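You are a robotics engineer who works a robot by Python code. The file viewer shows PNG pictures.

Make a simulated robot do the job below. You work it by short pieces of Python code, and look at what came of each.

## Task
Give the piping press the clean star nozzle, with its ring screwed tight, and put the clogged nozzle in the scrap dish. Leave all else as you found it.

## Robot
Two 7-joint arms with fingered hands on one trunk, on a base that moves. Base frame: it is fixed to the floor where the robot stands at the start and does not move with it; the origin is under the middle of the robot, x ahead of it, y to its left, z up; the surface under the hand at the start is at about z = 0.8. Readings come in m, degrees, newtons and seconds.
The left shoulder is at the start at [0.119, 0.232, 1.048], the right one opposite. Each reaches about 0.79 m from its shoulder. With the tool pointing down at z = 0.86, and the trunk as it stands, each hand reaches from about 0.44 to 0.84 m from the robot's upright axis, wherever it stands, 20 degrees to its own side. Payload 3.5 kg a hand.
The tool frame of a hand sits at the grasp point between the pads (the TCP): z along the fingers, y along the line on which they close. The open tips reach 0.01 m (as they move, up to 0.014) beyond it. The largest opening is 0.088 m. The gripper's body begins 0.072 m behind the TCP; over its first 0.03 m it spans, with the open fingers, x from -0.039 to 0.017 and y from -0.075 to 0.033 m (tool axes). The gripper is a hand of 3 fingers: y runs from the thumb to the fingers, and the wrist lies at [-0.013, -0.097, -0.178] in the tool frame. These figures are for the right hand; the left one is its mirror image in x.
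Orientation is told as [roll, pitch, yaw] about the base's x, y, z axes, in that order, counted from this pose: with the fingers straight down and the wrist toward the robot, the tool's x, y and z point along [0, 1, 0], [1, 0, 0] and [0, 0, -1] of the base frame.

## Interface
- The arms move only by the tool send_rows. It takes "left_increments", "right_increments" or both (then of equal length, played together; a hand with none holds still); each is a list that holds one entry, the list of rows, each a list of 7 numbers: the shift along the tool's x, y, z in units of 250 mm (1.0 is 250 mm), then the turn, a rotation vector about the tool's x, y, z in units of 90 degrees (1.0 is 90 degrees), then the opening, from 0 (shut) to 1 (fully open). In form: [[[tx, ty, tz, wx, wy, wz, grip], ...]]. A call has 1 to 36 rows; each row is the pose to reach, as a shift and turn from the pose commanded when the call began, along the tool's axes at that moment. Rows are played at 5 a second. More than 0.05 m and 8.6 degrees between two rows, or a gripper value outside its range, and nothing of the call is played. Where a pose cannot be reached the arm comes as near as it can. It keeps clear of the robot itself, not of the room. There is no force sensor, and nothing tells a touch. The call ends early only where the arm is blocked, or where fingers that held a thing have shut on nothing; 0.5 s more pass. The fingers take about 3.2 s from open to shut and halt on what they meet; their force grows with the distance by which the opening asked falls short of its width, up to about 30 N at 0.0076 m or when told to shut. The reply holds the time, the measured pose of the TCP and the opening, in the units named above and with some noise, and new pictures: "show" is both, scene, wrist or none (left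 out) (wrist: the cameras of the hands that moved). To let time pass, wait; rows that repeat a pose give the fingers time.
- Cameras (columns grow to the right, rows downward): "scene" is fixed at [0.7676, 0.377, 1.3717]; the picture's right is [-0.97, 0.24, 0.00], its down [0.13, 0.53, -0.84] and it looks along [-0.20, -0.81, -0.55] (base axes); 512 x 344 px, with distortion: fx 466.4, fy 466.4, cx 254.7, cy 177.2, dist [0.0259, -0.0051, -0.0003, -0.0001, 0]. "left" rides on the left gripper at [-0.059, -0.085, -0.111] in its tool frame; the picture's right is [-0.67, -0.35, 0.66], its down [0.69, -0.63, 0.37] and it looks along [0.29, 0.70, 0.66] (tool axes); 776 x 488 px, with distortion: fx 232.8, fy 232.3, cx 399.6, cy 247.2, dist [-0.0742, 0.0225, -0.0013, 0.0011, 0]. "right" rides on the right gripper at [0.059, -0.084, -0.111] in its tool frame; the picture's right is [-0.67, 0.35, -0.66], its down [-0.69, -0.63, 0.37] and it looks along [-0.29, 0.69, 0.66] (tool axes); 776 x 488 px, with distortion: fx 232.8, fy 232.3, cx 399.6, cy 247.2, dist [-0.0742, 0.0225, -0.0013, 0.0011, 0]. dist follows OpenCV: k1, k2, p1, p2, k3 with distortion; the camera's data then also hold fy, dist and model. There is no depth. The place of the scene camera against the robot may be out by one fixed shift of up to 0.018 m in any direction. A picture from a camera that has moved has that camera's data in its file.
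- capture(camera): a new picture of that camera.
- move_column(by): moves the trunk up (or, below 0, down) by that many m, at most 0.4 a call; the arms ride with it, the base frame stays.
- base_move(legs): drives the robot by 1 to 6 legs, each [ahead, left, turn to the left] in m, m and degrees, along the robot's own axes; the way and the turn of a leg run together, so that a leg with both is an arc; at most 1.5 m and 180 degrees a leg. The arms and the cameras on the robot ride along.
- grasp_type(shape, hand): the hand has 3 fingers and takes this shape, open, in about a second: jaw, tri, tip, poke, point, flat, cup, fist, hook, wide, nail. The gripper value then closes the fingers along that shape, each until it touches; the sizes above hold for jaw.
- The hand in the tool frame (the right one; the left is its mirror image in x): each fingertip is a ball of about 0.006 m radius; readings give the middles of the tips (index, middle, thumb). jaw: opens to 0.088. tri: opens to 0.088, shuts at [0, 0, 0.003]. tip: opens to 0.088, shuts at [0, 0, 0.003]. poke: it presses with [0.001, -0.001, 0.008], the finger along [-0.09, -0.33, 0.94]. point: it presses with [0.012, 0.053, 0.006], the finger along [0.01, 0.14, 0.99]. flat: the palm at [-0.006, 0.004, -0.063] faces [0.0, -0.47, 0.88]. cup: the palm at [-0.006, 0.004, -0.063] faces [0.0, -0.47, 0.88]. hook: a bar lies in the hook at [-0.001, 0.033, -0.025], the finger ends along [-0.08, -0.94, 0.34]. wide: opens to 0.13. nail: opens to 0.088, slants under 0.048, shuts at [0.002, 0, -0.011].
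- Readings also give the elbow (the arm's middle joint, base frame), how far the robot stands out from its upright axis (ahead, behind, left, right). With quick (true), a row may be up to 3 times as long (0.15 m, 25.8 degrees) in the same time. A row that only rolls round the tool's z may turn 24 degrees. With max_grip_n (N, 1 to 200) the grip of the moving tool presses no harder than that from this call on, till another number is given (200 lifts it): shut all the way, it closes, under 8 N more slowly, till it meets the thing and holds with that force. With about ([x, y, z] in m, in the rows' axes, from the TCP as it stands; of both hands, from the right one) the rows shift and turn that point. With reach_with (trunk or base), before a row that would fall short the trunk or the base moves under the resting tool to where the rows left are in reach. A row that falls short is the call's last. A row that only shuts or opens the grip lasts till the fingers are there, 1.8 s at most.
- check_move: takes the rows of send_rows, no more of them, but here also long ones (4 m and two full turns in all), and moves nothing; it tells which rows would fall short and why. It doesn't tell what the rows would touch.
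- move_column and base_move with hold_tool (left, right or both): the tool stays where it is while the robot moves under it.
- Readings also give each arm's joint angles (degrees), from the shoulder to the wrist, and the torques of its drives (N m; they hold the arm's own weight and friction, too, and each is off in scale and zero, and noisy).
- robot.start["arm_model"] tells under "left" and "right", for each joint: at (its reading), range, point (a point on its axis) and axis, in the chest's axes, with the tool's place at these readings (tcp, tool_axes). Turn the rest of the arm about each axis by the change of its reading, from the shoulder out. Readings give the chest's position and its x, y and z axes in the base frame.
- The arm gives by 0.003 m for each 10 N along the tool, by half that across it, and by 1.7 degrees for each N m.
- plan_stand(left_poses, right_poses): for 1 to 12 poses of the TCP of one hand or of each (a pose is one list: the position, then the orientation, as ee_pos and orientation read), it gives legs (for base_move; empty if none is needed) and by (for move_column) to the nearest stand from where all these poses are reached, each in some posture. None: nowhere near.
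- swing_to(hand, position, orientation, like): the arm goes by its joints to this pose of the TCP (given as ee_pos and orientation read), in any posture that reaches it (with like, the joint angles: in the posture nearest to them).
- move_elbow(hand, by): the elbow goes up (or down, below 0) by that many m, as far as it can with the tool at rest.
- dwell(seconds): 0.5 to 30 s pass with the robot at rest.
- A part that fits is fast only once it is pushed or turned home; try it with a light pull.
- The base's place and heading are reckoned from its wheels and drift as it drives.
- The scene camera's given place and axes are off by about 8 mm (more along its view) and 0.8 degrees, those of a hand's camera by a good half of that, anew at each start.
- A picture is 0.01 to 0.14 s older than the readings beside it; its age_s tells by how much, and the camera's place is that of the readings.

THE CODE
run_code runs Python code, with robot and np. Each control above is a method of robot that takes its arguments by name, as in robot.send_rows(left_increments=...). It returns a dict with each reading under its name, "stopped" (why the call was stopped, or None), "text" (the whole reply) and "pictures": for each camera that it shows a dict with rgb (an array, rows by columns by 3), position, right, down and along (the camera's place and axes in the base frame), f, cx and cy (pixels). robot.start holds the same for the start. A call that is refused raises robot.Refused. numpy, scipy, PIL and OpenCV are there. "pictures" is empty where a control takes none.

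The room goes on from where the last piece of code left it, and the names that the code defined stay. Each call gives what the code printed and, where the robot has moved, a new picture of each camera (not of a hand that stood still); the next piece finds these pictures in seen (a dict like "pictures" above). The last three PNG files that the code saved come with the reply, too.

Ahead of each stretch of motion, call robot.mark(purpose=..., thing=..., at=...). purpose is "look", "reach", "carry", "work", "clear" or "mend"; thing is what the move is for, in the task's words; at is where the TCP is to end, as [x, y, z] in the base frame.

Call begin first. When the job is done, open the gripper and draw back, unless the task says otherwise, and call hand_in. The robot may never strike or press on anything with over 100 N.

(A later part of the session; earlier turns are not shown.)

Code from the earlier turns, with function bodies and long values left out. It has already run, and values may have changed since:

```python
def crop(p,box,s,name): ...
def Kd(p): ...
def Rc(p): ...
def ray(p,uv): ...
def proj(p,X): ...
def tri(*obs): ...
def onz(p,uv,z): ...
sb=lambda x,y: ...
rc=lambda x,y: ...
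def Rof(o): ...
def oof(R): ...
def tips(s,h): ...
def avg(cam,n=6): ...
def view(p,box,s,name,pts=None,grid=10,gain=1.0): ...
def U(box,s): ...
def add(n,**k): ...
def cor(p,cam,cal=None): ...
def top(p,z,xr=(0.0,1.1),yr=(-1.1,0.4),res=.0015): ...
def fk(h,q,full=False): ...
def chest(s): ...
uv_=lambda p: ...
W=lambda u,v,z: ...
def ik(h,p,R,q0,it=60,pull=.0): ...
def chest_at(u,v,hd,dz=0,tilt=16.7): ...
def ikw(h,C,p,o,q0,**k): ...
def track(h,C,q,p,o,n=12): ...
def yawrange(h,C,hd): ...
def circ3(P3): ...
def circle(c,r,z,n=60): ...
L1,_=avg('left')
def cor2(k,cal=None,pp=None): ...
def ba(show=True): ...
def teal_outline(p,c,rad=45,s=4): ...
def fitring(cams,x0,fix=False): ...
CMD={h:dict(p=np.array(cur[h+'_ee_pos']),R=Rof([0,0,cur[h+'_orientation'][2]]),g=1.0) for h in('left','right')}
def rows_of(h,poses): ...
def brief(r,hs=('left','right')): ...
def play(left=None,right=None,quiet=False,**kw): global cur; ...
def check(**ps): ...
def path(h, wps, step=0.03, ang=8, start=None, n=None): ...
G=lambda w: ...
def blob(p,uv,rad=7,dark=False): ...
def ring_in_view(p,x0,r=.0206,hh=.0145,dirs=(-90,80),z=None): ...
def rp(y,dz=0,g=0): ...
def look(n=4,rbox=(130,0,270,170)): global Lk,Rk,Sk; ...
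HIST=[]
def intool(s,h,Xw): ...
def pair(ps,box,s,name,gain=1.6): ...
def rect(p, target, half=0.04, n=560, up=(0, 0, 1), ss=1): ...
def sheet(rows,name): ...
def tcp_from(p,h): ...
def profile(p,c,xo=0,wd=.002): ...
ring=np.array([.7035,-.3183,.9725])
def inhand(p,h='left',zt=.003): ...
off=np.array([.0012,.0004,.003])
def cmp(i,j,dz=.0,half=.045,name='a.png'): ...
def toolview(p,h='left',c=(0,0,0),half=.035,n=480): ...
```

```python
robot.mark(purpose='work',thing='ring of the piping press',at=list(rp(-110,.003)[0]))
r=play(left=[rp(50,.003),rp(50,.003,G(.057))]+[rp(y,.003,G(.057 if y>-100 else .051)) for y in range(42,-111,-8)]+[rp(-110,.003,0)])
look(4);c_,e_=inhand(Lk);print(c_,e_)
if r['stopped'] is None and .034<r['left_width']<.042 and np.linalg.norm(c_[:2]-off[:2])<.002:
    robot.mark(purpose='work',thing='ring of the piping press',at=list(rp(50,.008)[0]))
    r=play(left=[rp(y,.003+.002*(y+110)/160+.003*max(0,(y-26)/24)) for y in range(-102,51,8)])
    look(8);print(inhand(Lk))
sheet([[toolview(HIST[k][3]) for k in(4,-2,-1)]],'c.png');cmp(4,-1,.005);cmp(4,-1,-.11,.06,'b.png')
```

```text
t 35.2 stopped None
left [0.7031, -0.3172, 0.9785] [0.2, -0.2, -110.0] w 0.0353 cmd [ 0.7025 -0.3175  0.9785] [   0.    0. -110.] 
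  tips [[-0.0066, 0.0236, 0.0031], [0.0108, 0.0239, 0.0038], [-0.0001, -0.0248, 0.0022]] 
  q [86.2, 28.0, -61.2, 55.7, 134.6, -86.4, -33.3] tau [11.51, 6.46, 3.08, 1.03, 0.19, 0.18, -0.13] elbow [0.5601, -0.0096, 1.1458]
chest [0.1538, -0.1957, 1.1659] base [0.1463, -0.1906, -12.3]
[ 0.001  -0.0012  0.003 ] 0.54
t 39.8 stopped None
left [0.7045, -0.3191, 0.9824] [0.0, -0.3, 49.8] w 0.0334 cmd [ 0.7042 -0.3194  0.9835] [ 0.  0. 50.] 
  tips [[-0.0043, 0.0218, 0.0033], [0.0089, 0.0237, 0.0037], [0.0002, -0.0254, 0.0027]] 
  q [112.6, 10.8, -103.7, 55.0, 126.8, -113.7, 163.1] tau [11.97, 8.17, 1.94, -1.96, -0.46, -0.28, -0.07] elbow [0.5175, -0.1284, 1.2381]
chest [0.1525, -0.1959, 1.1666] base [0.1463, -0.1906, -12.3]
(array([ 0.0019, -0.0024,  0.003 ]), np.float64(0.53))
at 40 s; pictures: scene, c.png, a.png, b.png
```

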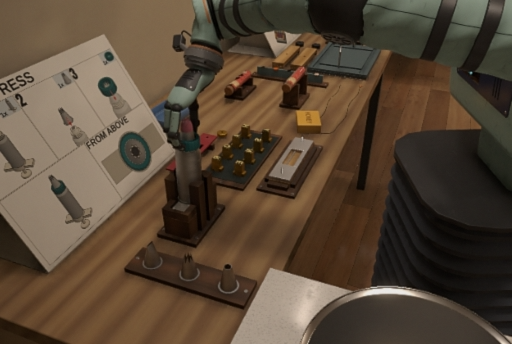

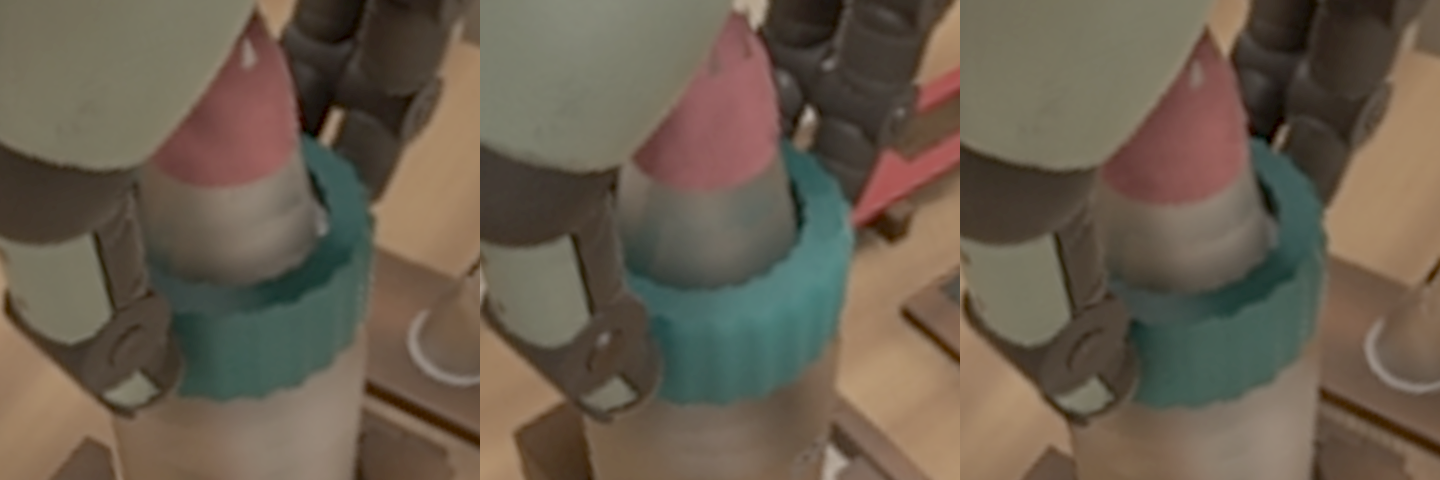

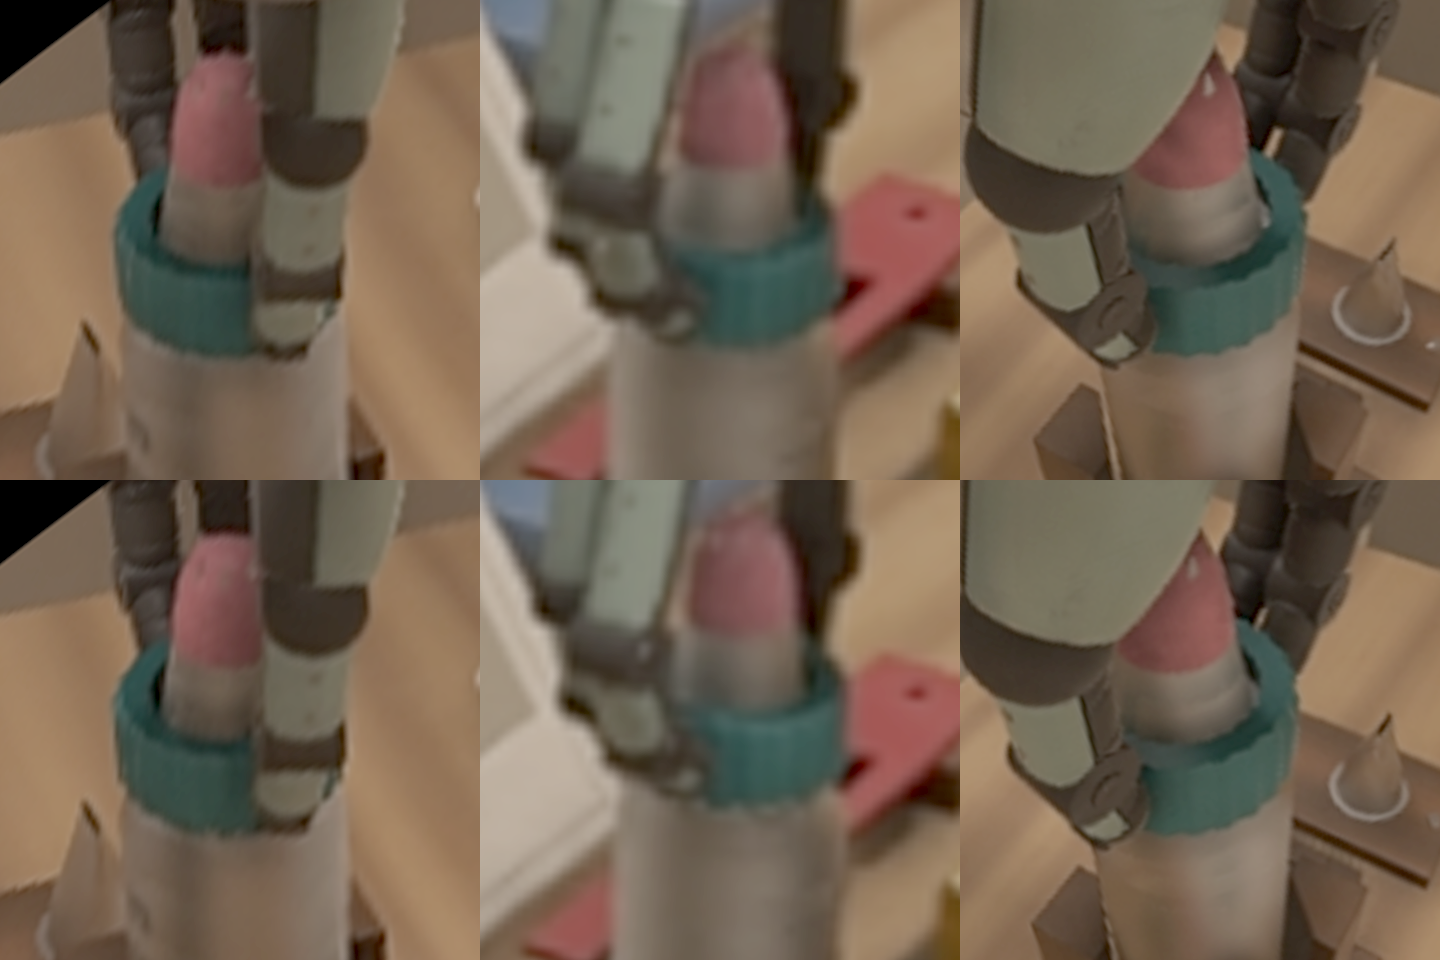

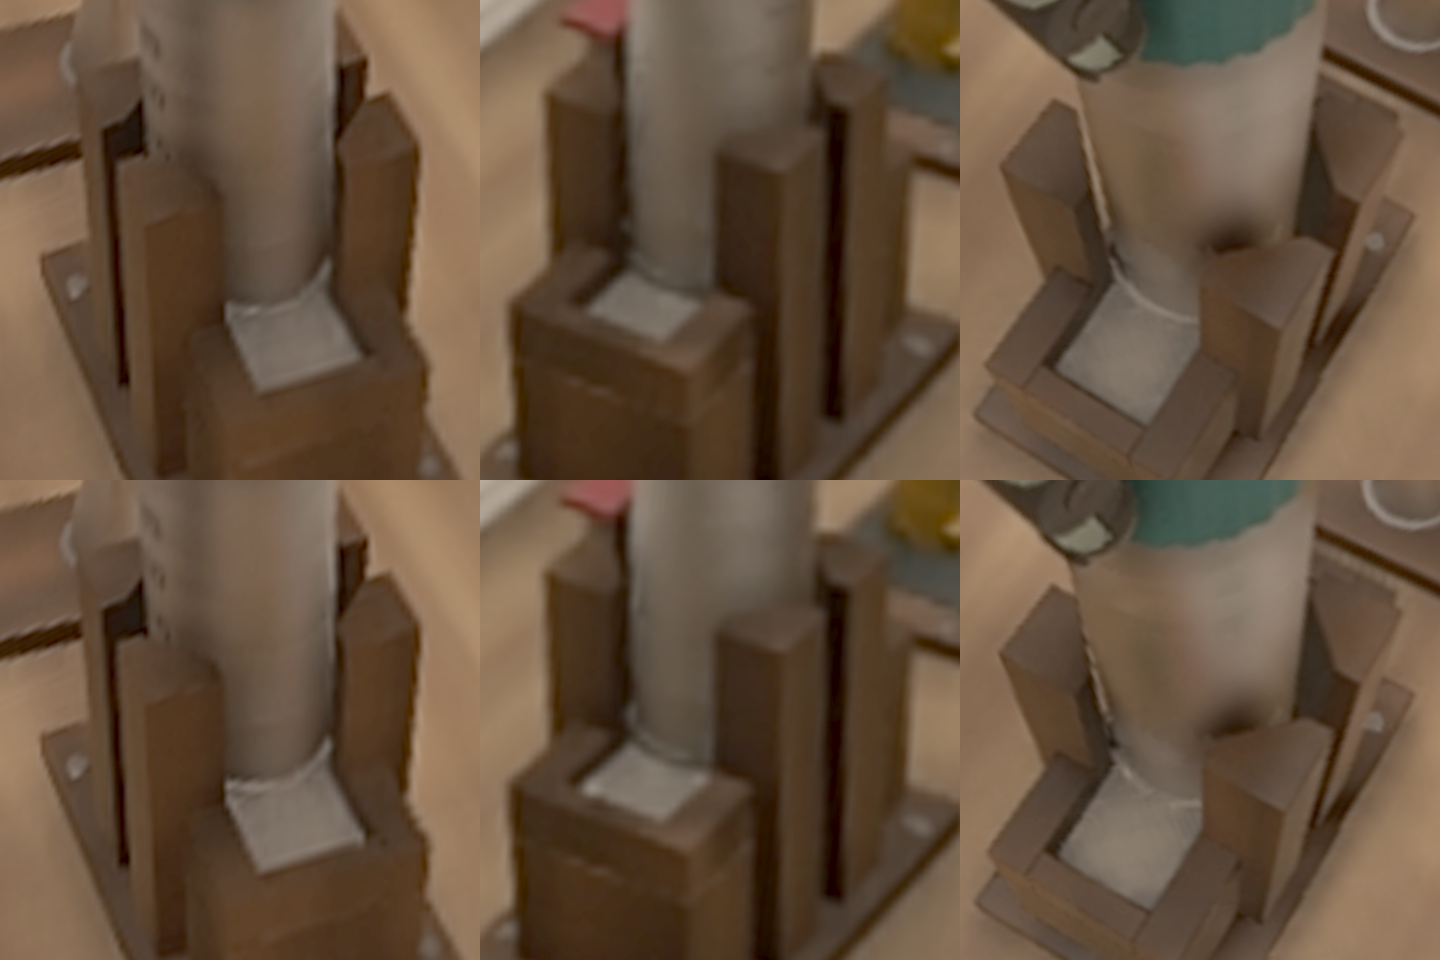

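```python
def unscrew(z0):
    robot.mark(purpose='work',thing='ring of the piping press',at=list(rp(-110,z0)[0]))
    r=play(left=[rp(50,z0+.0005),rp(50,z0+.0005,G(.057))]+[rp(y,z0,G(.057 if y>-100 else .051)) for y in range(42,-111,-8)]+[rp(-110,z0,0)],max_grip_n=10)
    look(4);c_,e_=inhand(Lk);print(c_,e_)
    if r['stopped'] is None and .033<r['left_width']<.043 and np.linalg.norm(c_[:2]-off[:2])<.0025:
        robot.mark(purpose='work',thing='ring of the piping press',at=list(rp(50,z0+.005)[0]))
        r=play(left=[rp(y,z0+.002*(y+110)/160+.003*max(0,(y-26)/24)) for y in range(-102,51,8)])
        look(8);print(inhand(Lk))
    sheet([[toolview(HIST[k][3]) for k in(-3,-2,-1)]],'c.png');cmp(4,-1,.005);cmp(4,-1,-.11,.06,'b.png')
off=np.array([.0012,-.0002,.003])
unscrew(.0038)
```

```text
t 46.7 stopped None
left [0.7036, -0.3166, 0.9807] [0.1, -0.1, -110.1] w 0.0374 cmd [ 0.7023 -0.3181  0.9793] [   0.    0. -110.] 
  tips [[-0.0055, 0.0256, 0.0039], [0.0094, 0.0248, 0.0036], [-0.0008, -0.0254, 0.0013]] 
  q [86.8, 28.1, -62.4, 55.4, 135.6, -85.8, -33.9] tau [11.76, 5.29, 3.34, 1.12, 0.28, 0.24, -0.1] elbow [0.5577, -0.0088, 1.1452]
chest [0.1524, -0.1945, 1.1655] base [0.1463, -0.1906, -12.3]
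[0.0011 0.0004 0.003 ] 0.59
t 51.2 stopped None
left [0.7039, -0.3185, 0.985] [0.3, 0.1, 50.0] w 0.0361 cmd [ 0.7045 -0.3189  0.9843] [ 0.  0. 50.] 
  tips [[-0.0057, 0.0245, 0.0023], [0.0092, 0.025, 0.0037], [0.0003, -0.0248, 0.0026]] 
  q [114.0, 10.2, -106.9, 54.4, 129.0, -111.2, 161.4] tau [11.91, 8.41, 1.98, -1.92, -0.47, -0.21, -0.13] elbow [0.5141, -0.131, 1.244]
chest [0.1527, -0.1965, 1.1683] base [0.1463, -0.1906, -12.3]
(array([ 0.0022, -0.0008,  0.003 ]), np.float64(0.55))
at 51 s; pictures: scene, c.png, a.png, b.png
```

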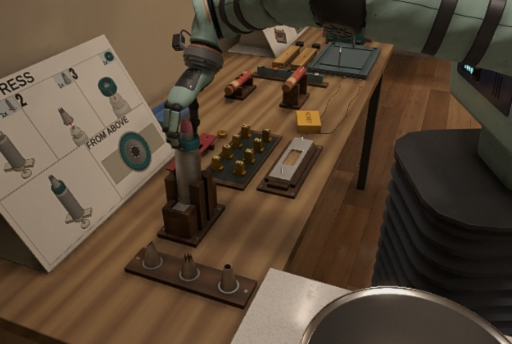

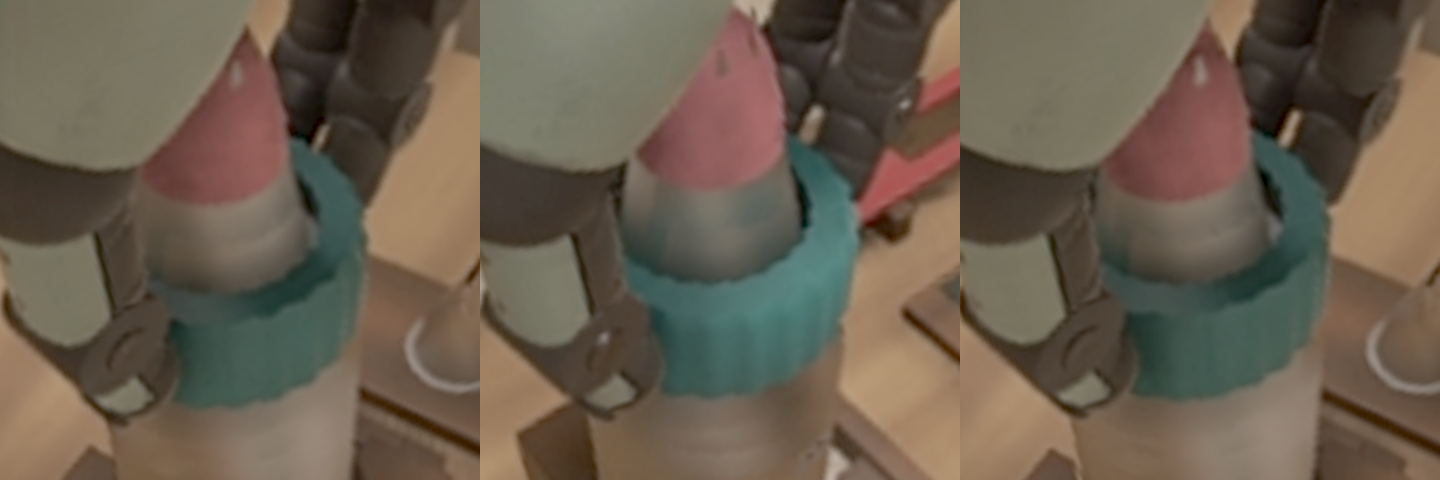

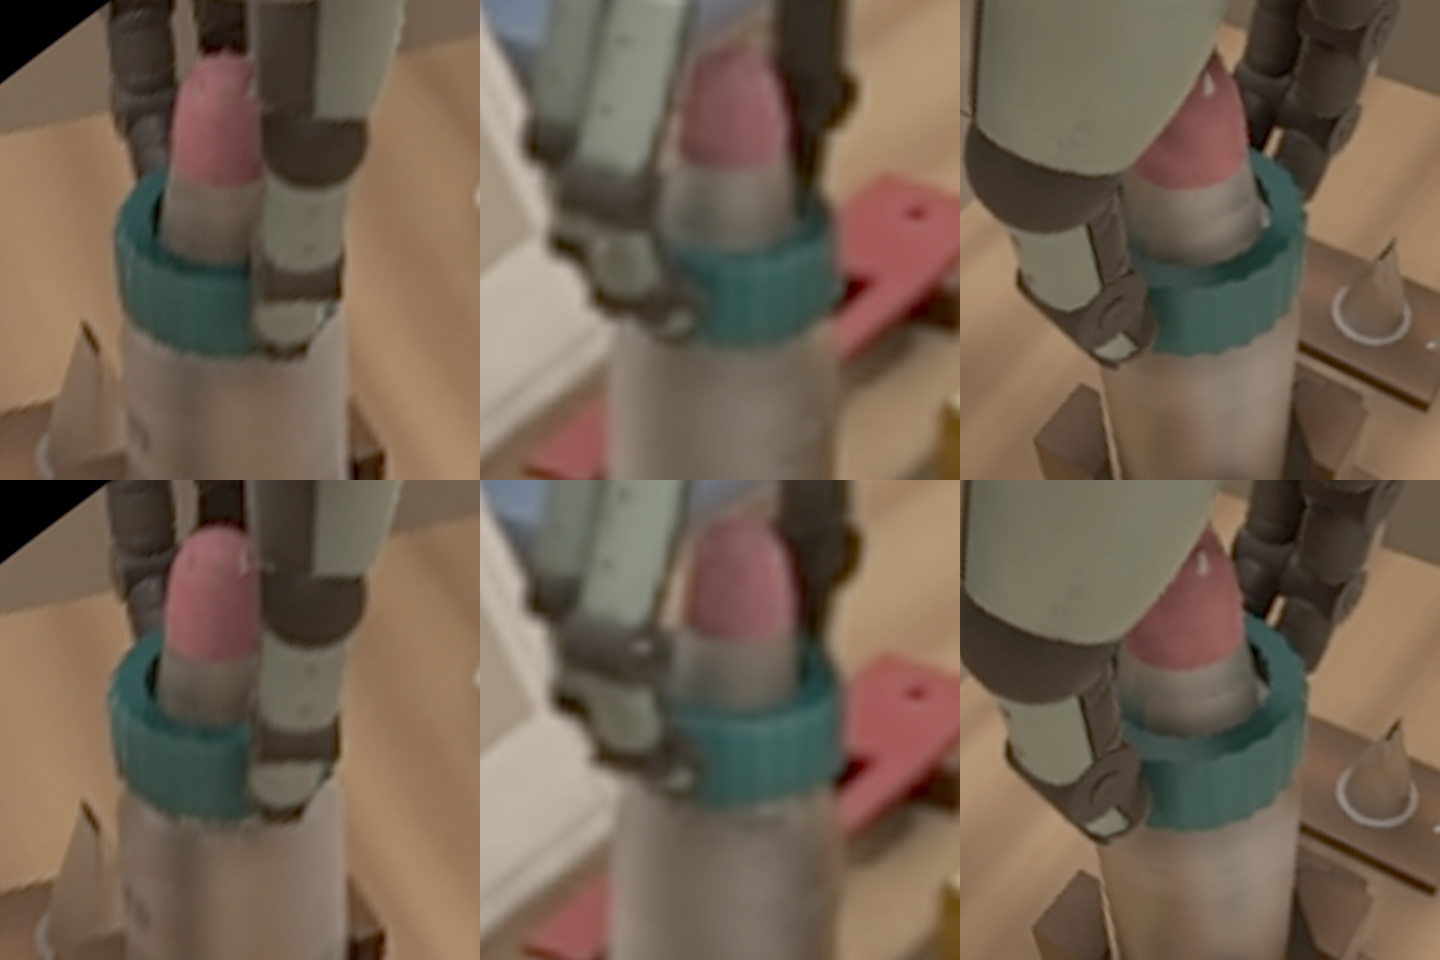

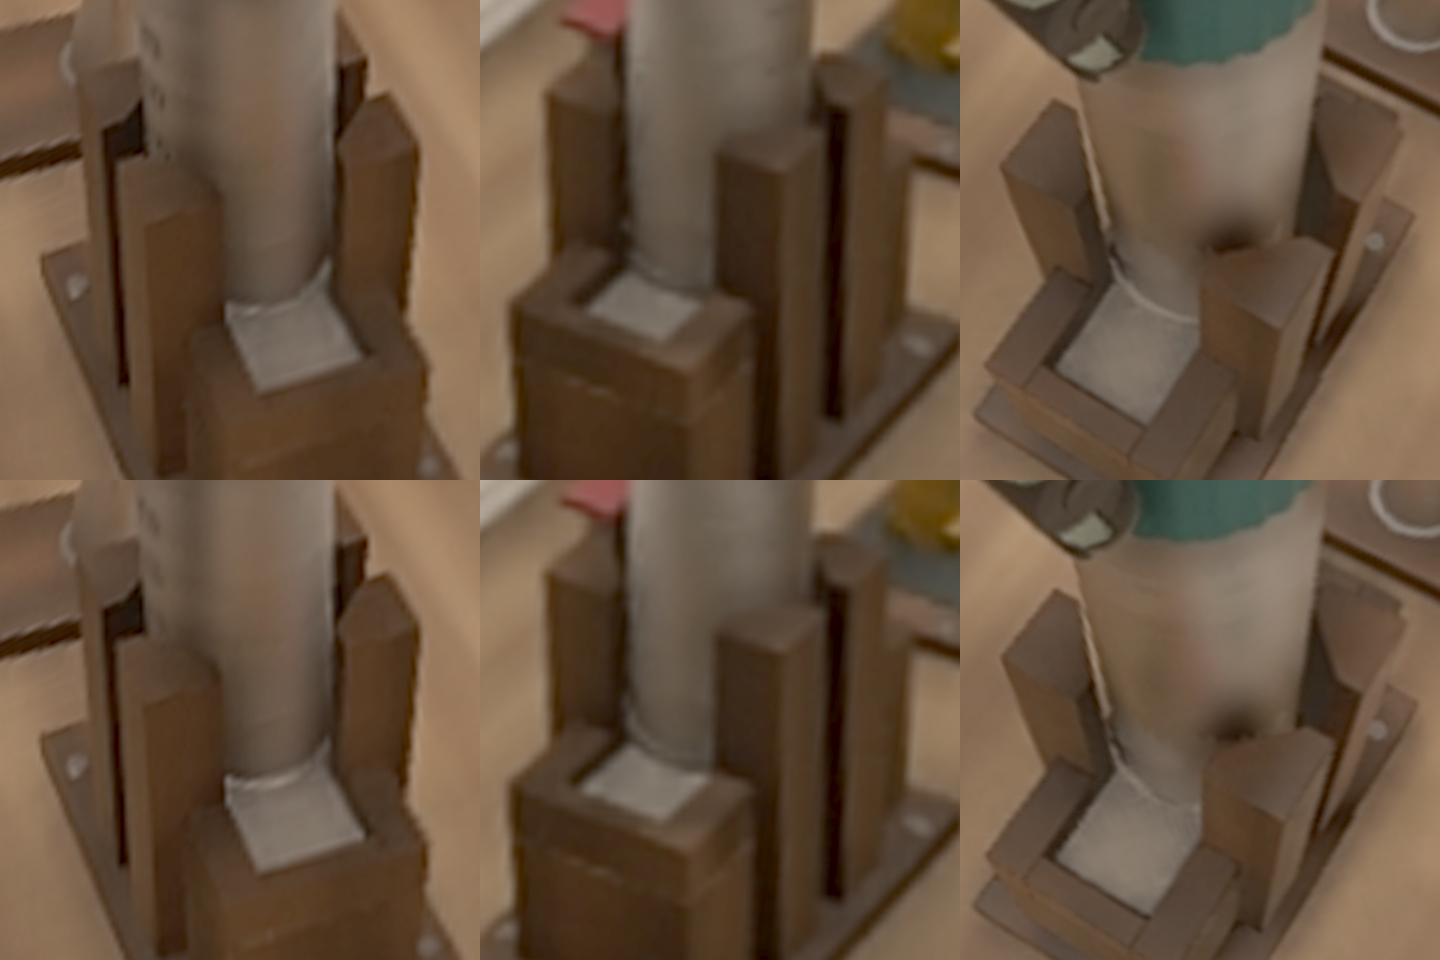

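```python
unscrew(.0052)
```

```text
t 58.0 stopped None
left [0.7028, -0.3181, 0.9818] [-0.2, -0.2, -110.1] w 0.0377 cmd [ 0.7023 -0.3181  0.9807] [   0.    0. -110.] 
  tips [[-0.0057, 0.0245, 0.0023], [0.0084, 0.0261, 0.0024], [-0.0008, -0.0256, 0.0026]] 
  q [87.9, 28.5, -64.3, 55.1, 137.5, -85.3, -34.4] tau [11.79, 5.81, 3.25, 0.67, 0.29, 0.2, -0.1] elbow [0.5587, -0.0122, 1.1532]
chest [0.1536, -0.1955, 1.1661] base [0.1463, -0.1906, -12.3]
[ 0.0013 -0.0007  0.003 ] 0.5
t 62.5 stopped None
left [0.7049, -0.3188, 0.9864] [0.2, 0.2, 50.0] w 0.0353 cmd [ 0.7045 -0.3189  0.9857] [ 0.  0. 50.] 
  tips [[-0.0053, 0.0233, 0.0034], [0.0099, 0.0235, 0.0032], [-0.0008, -0.0256, 0.0026]] 
  q [115.8, 10.1, -109.8, 54.9, 131.0, -108.9, 160.3] tau [11.38, 8.2, 1.59, -2.03, -0.43, -0.18, -0.15] elbow [0.5125, -0.1332, 1.2513]
chest [0.1525, -0.1956, 1.1653] base [0.1463, -0.1906, -12.3]
(array([ 0.0019, -0.0021,  0.003 ]), np.float64(0.54))
at 62 s; pictures: scene, c.png, a.png, b.png
```

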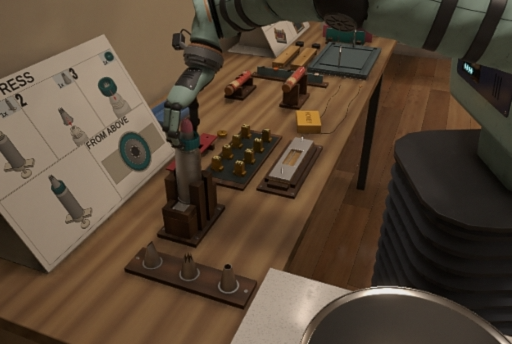

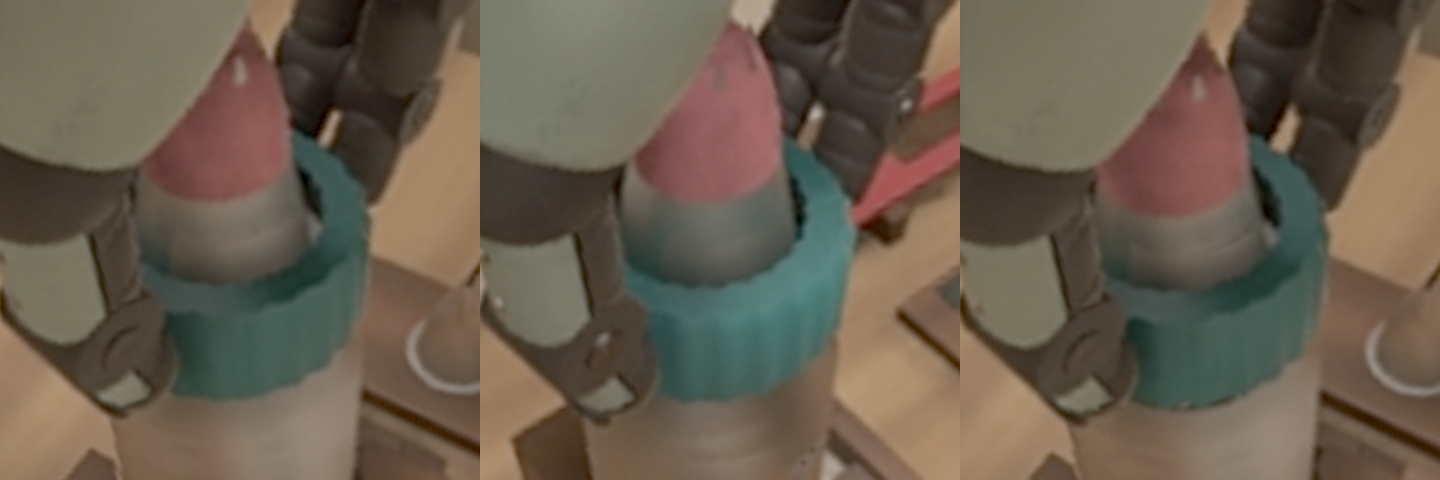

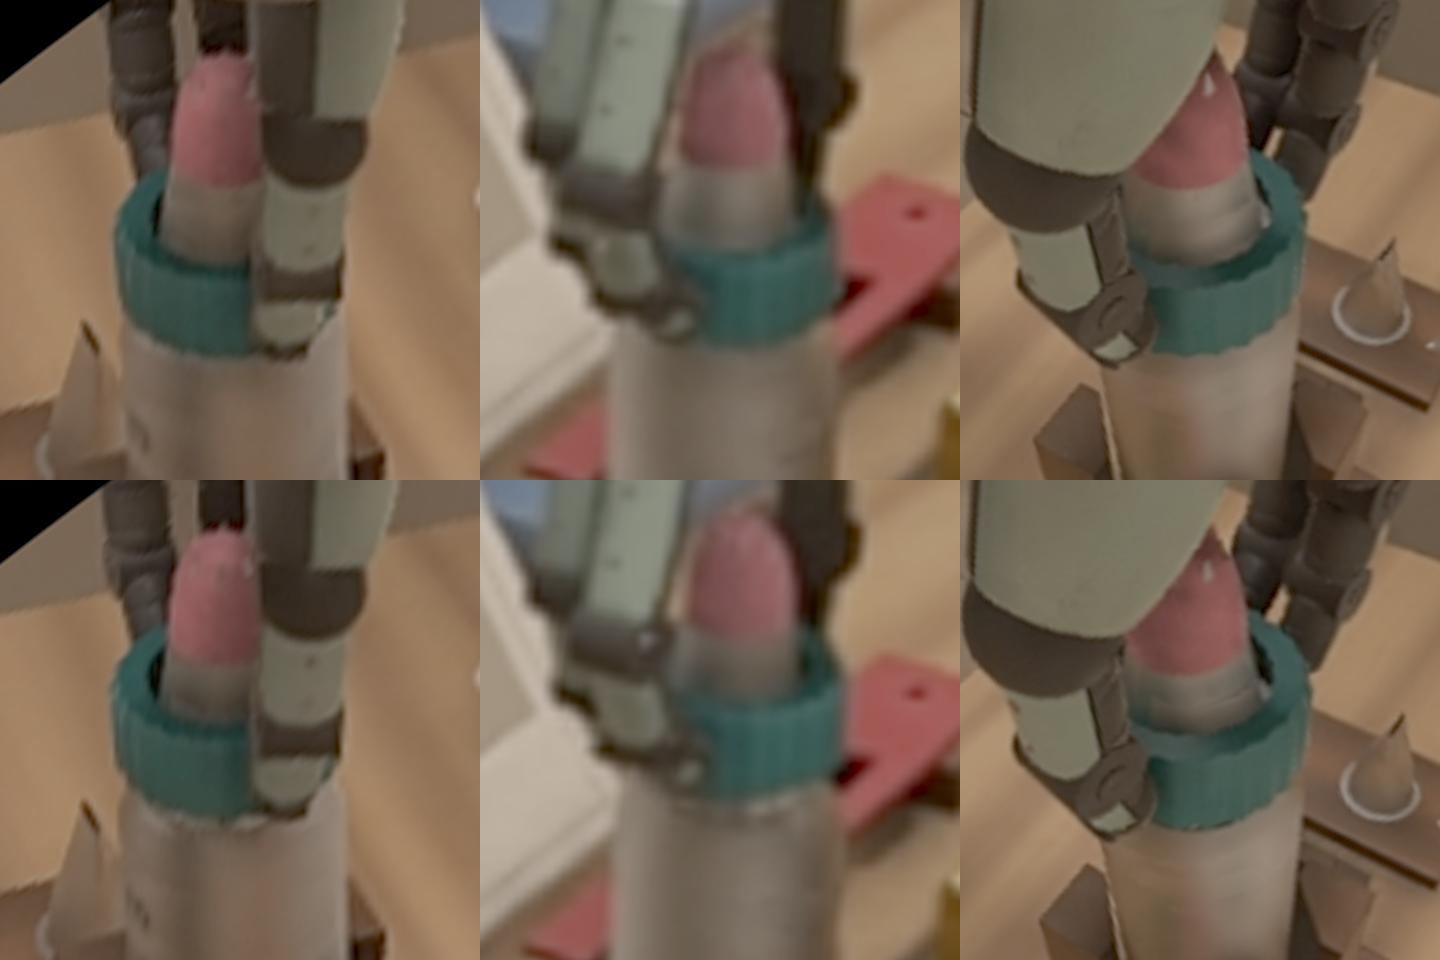

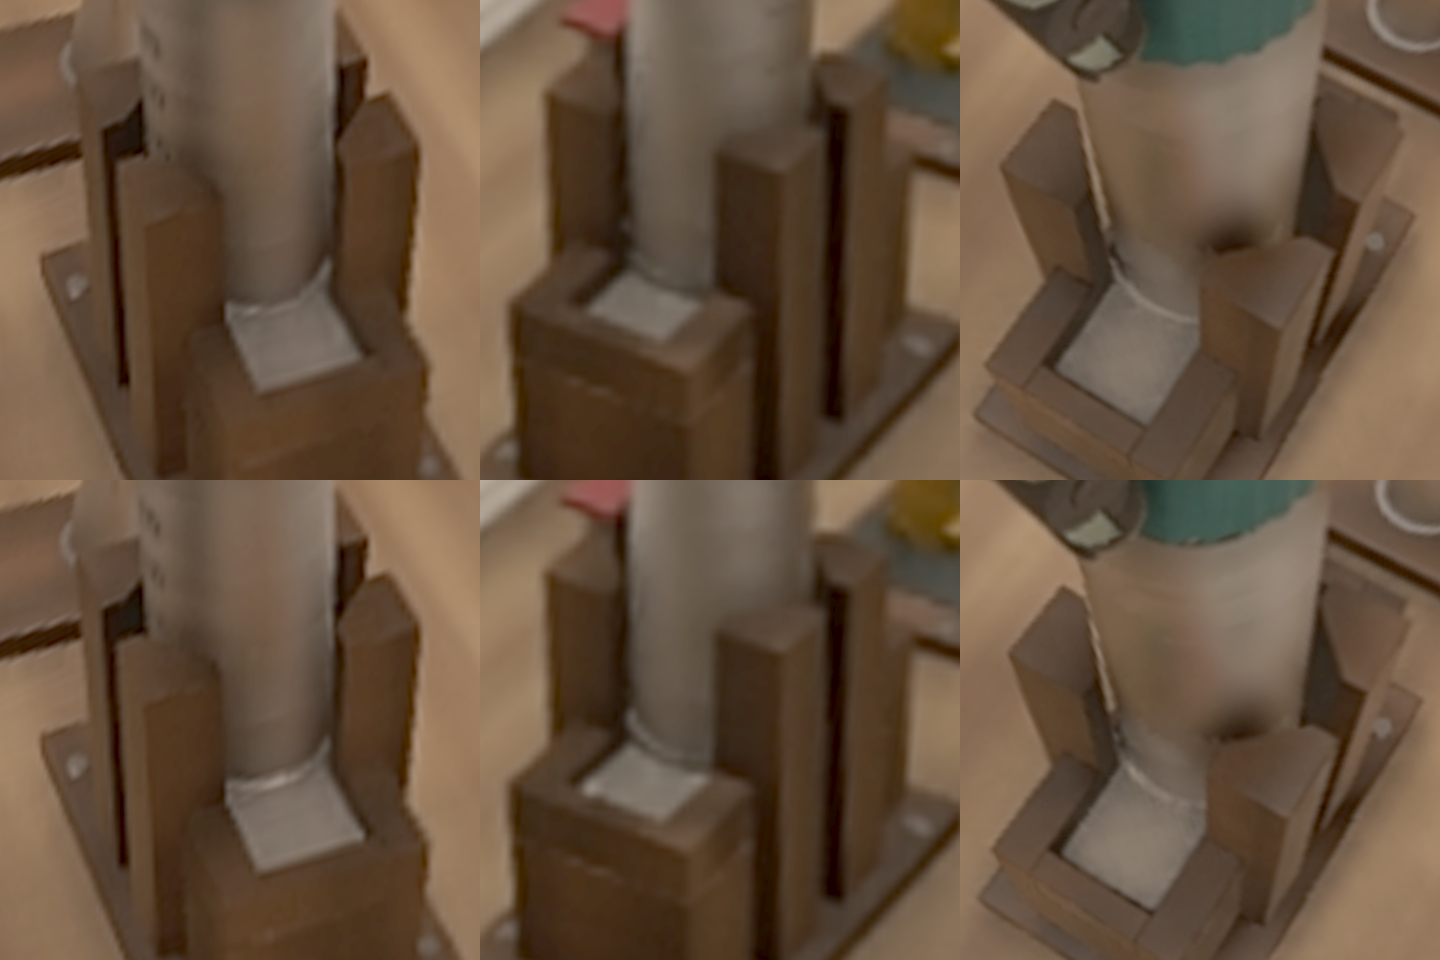

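```python
unscrew(.0062)
```

```text
t 69.5 stopped None
left [0.703, -0.3173, 0.9821] [0.0, -0.1, -110.1] w 0.0372 cmd [ 0.7023 -0.3181  0.9817] [   0.    0. -110.] 
  tips [[-0.0046, 0.0241, 0.0036], [0.0093, 0.0251, 0.003], [-0.0008, -0.0244, 0.0016]] 
  q [89.0, 29.1, -67.2, 55.3, 139.5, -83.4, -35.7] tau [11.87, 5.99, 3.59, 0.62, 0.33, 0.26, -0.12] elbow [0.559, -0.0094, 1.1609]
chest [0.153, -0.1954, 1.1665] base [0.1463, -0.1906, -12.3]
[ 0.0016 -0.0001  0.003 ] 0.63
t 74.1 stopped None
left [0.7059, -0.3183, 0.9864] [0.0, 0.1, 50.0] w 0.0349 cmd [ 0.7045 -0.3189  0.9867] [ 0.  0. 50.] 
  tips [[-0.005, 0.023, 0.0035], [0.0092, 0.024, 0.0036], [-0.0002, -0.0252, 0.0023]] 
  q [117.2, 9.8, -112.2, 55.0, 132.6, -107.0, 159.0] tau [11.46, 7.72, 1.77, -2.47, -0.41, -0.31, -0.12] elbow [0.5103, -0.1356, 1.2561]
chest [0.1532, -0.1949, 1.1655] base [0.1463, -0.1906, -12.3]
(array([ 0.0022, -0.0009,  0.003 ]), np.float64(0.64))
at 74 s; pictures: scene, c.png, a.png, b.png
```

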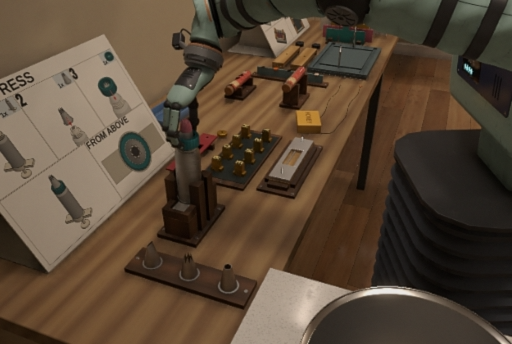

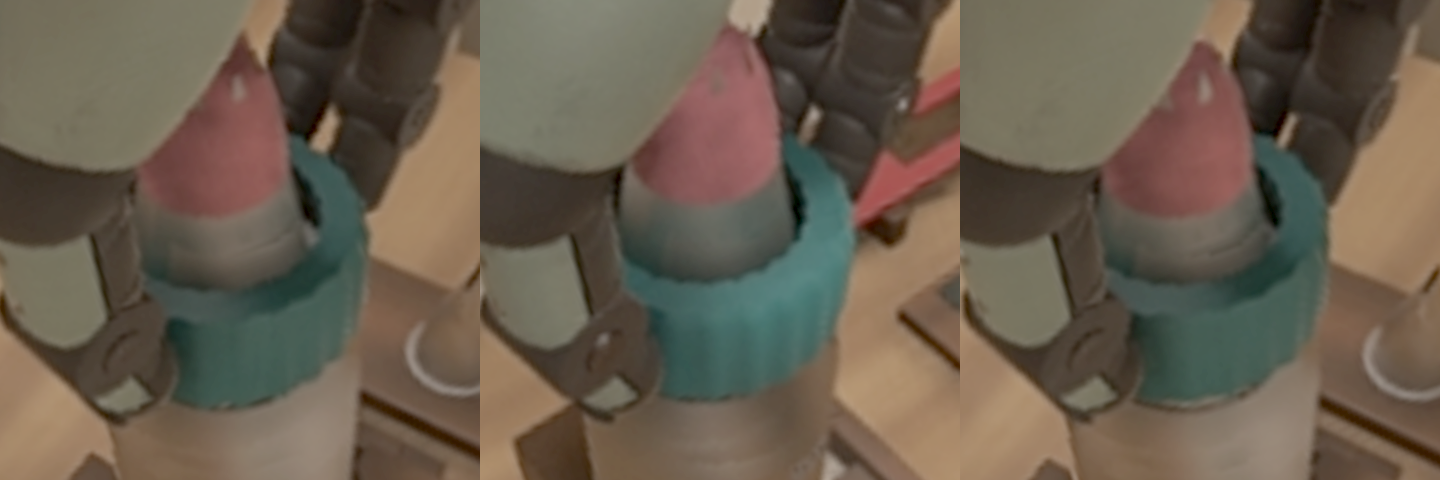

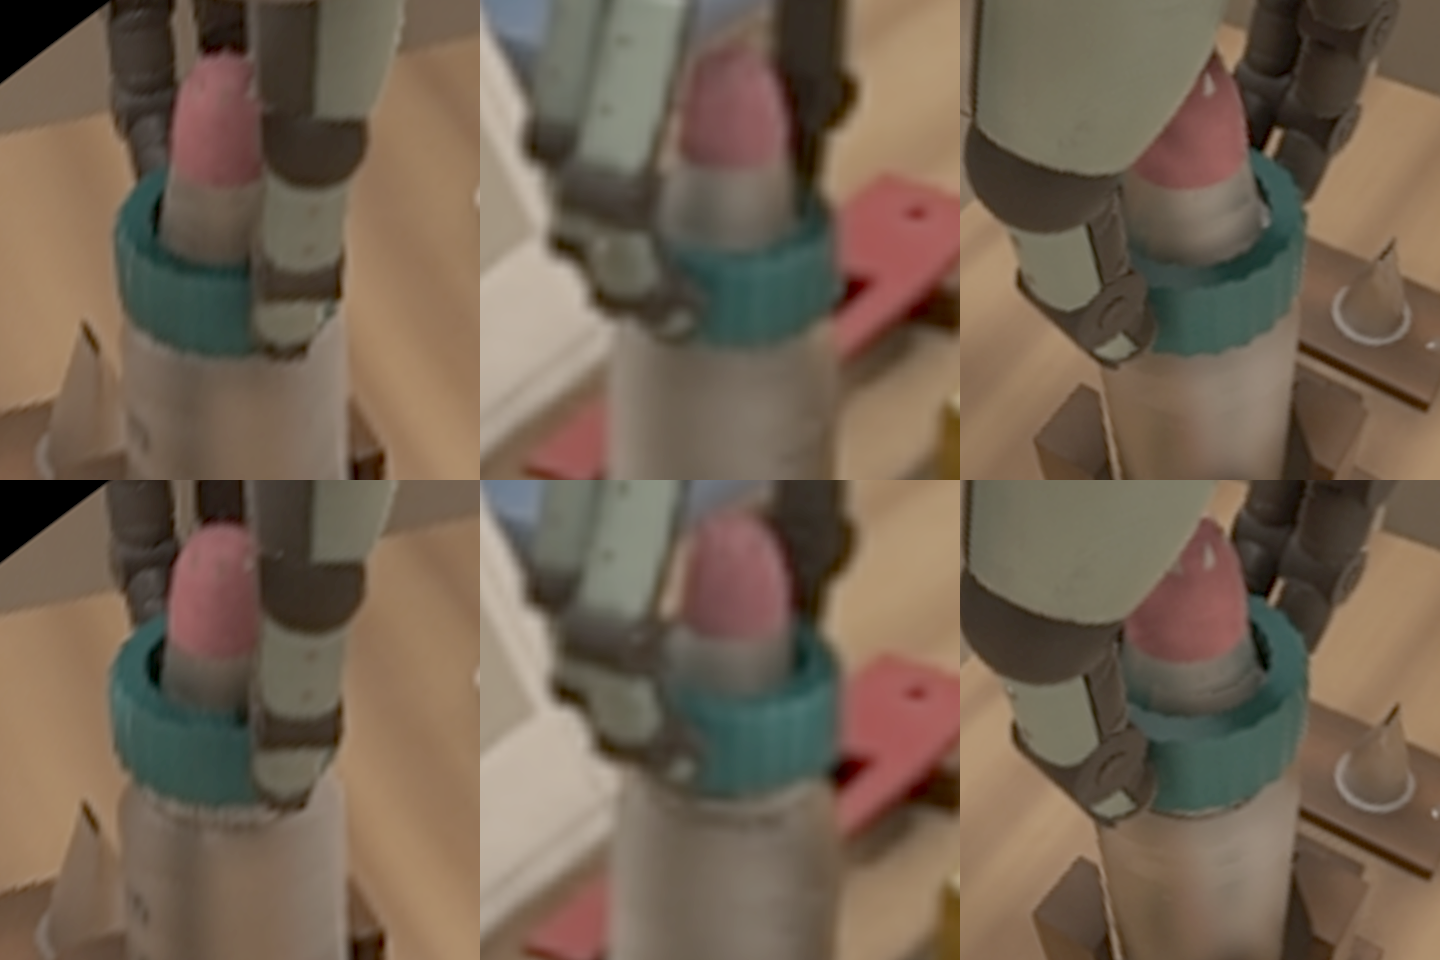

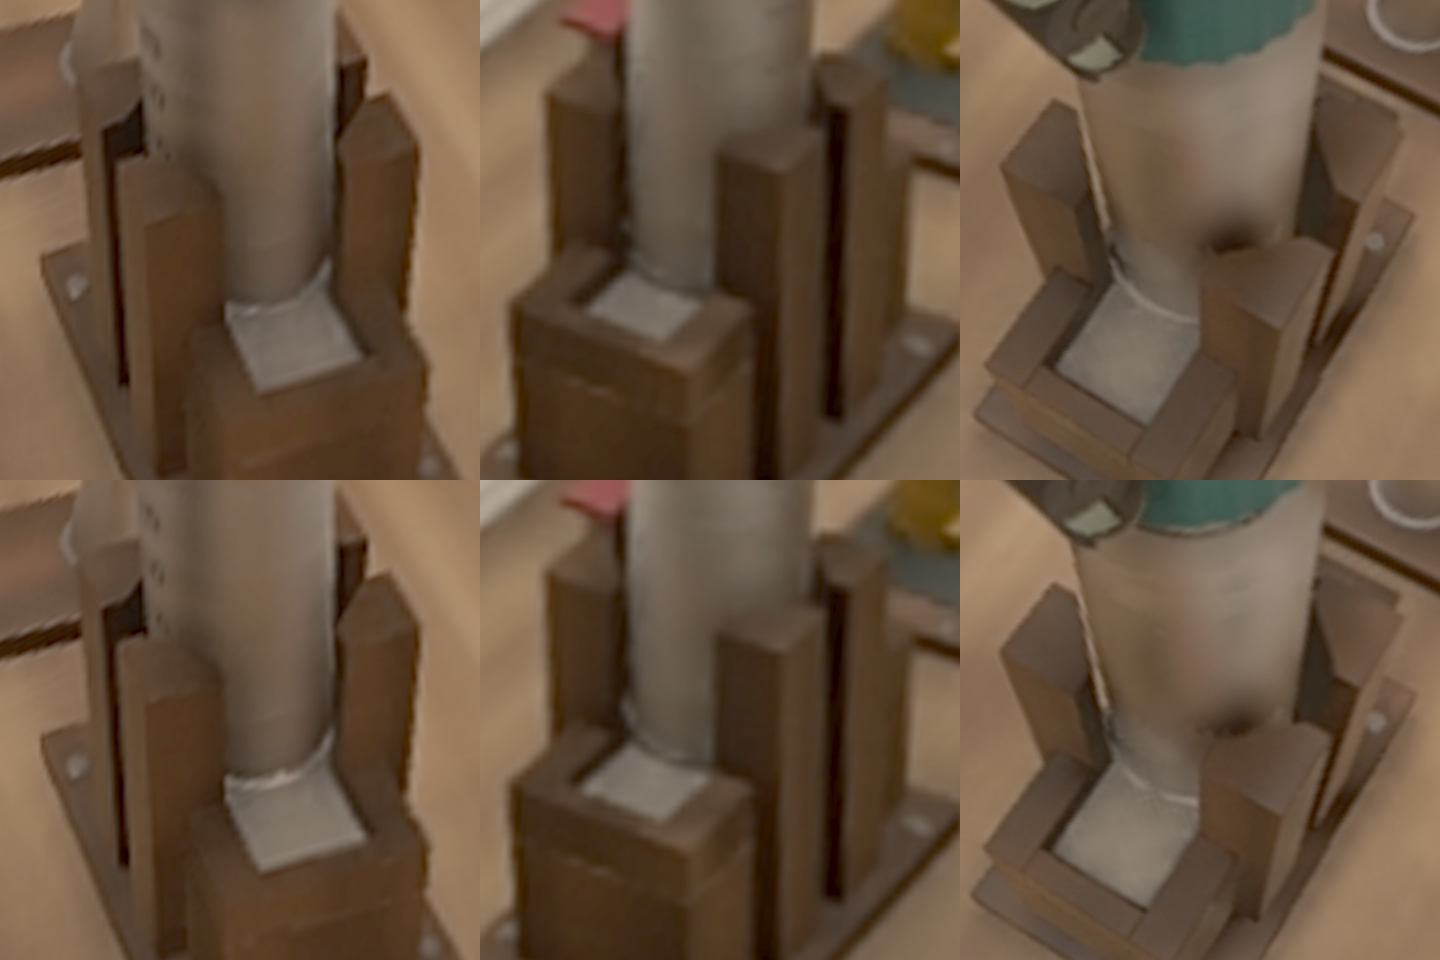

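```python
unscrew(.0075)
```

```text
t 81.0 stopped None
left [0.7033, -0.3183, 0.983] [-0.1, 0.0, -110.1] w 0.037 cmd [ 0.7023 -0.3181  0.983 ] [   0.    0. -110.] 
  tips [[-0.0049, 0.0242, 0.0026], [0.0103, 0.0255, 0.003], [-0.0001, -0.0254, 0.0017]] 
  q [89.0, 29.2, -67.1, 55.4, 139.5, -83.5, -35.6] tau [11.44, 6.35, 3.2, 0.43, 0.17, 0.12, -0.18] elbow [0.5624, -0.0072, 1.1609]
chest [0.1515, -0.1959, 1.1673] base [0.1463, -0.1906, -12.3]
[ 0.0023 -0.0001  0.003 ] 0.63
t 85.5 stopped None
left [0.705, -0.3183, 0.9892] [0.0, -0.4, 49.9] w 0.0361 cmd [ 0.7045 -0.3189  0.988 ] [ 0.  0. 50.] 
  tips [[-0.0055, 0.0228, 0.0028], [0.009, 0.0244, 0.0022], [-0.0015, -0.024, 0.0021]] 
  q [118.7, 8.6, -115.8, 54.1, 135.1, -104.7, 157.3] tau [10.39, 7.45, 1.09, -2.29, -0.25, -0.1, -0.13] elbow [0.5029, -0.1408, 1.261]
chest [0.1515, -0.1959, 1.1659] base [0.1463, -0.1906, -12.3]
(array([ 0.0025, -0.0006,  0.003 ]), np.float64(0.74))
at 85 s; pictures: scene, c.png, a.png, b.png
```

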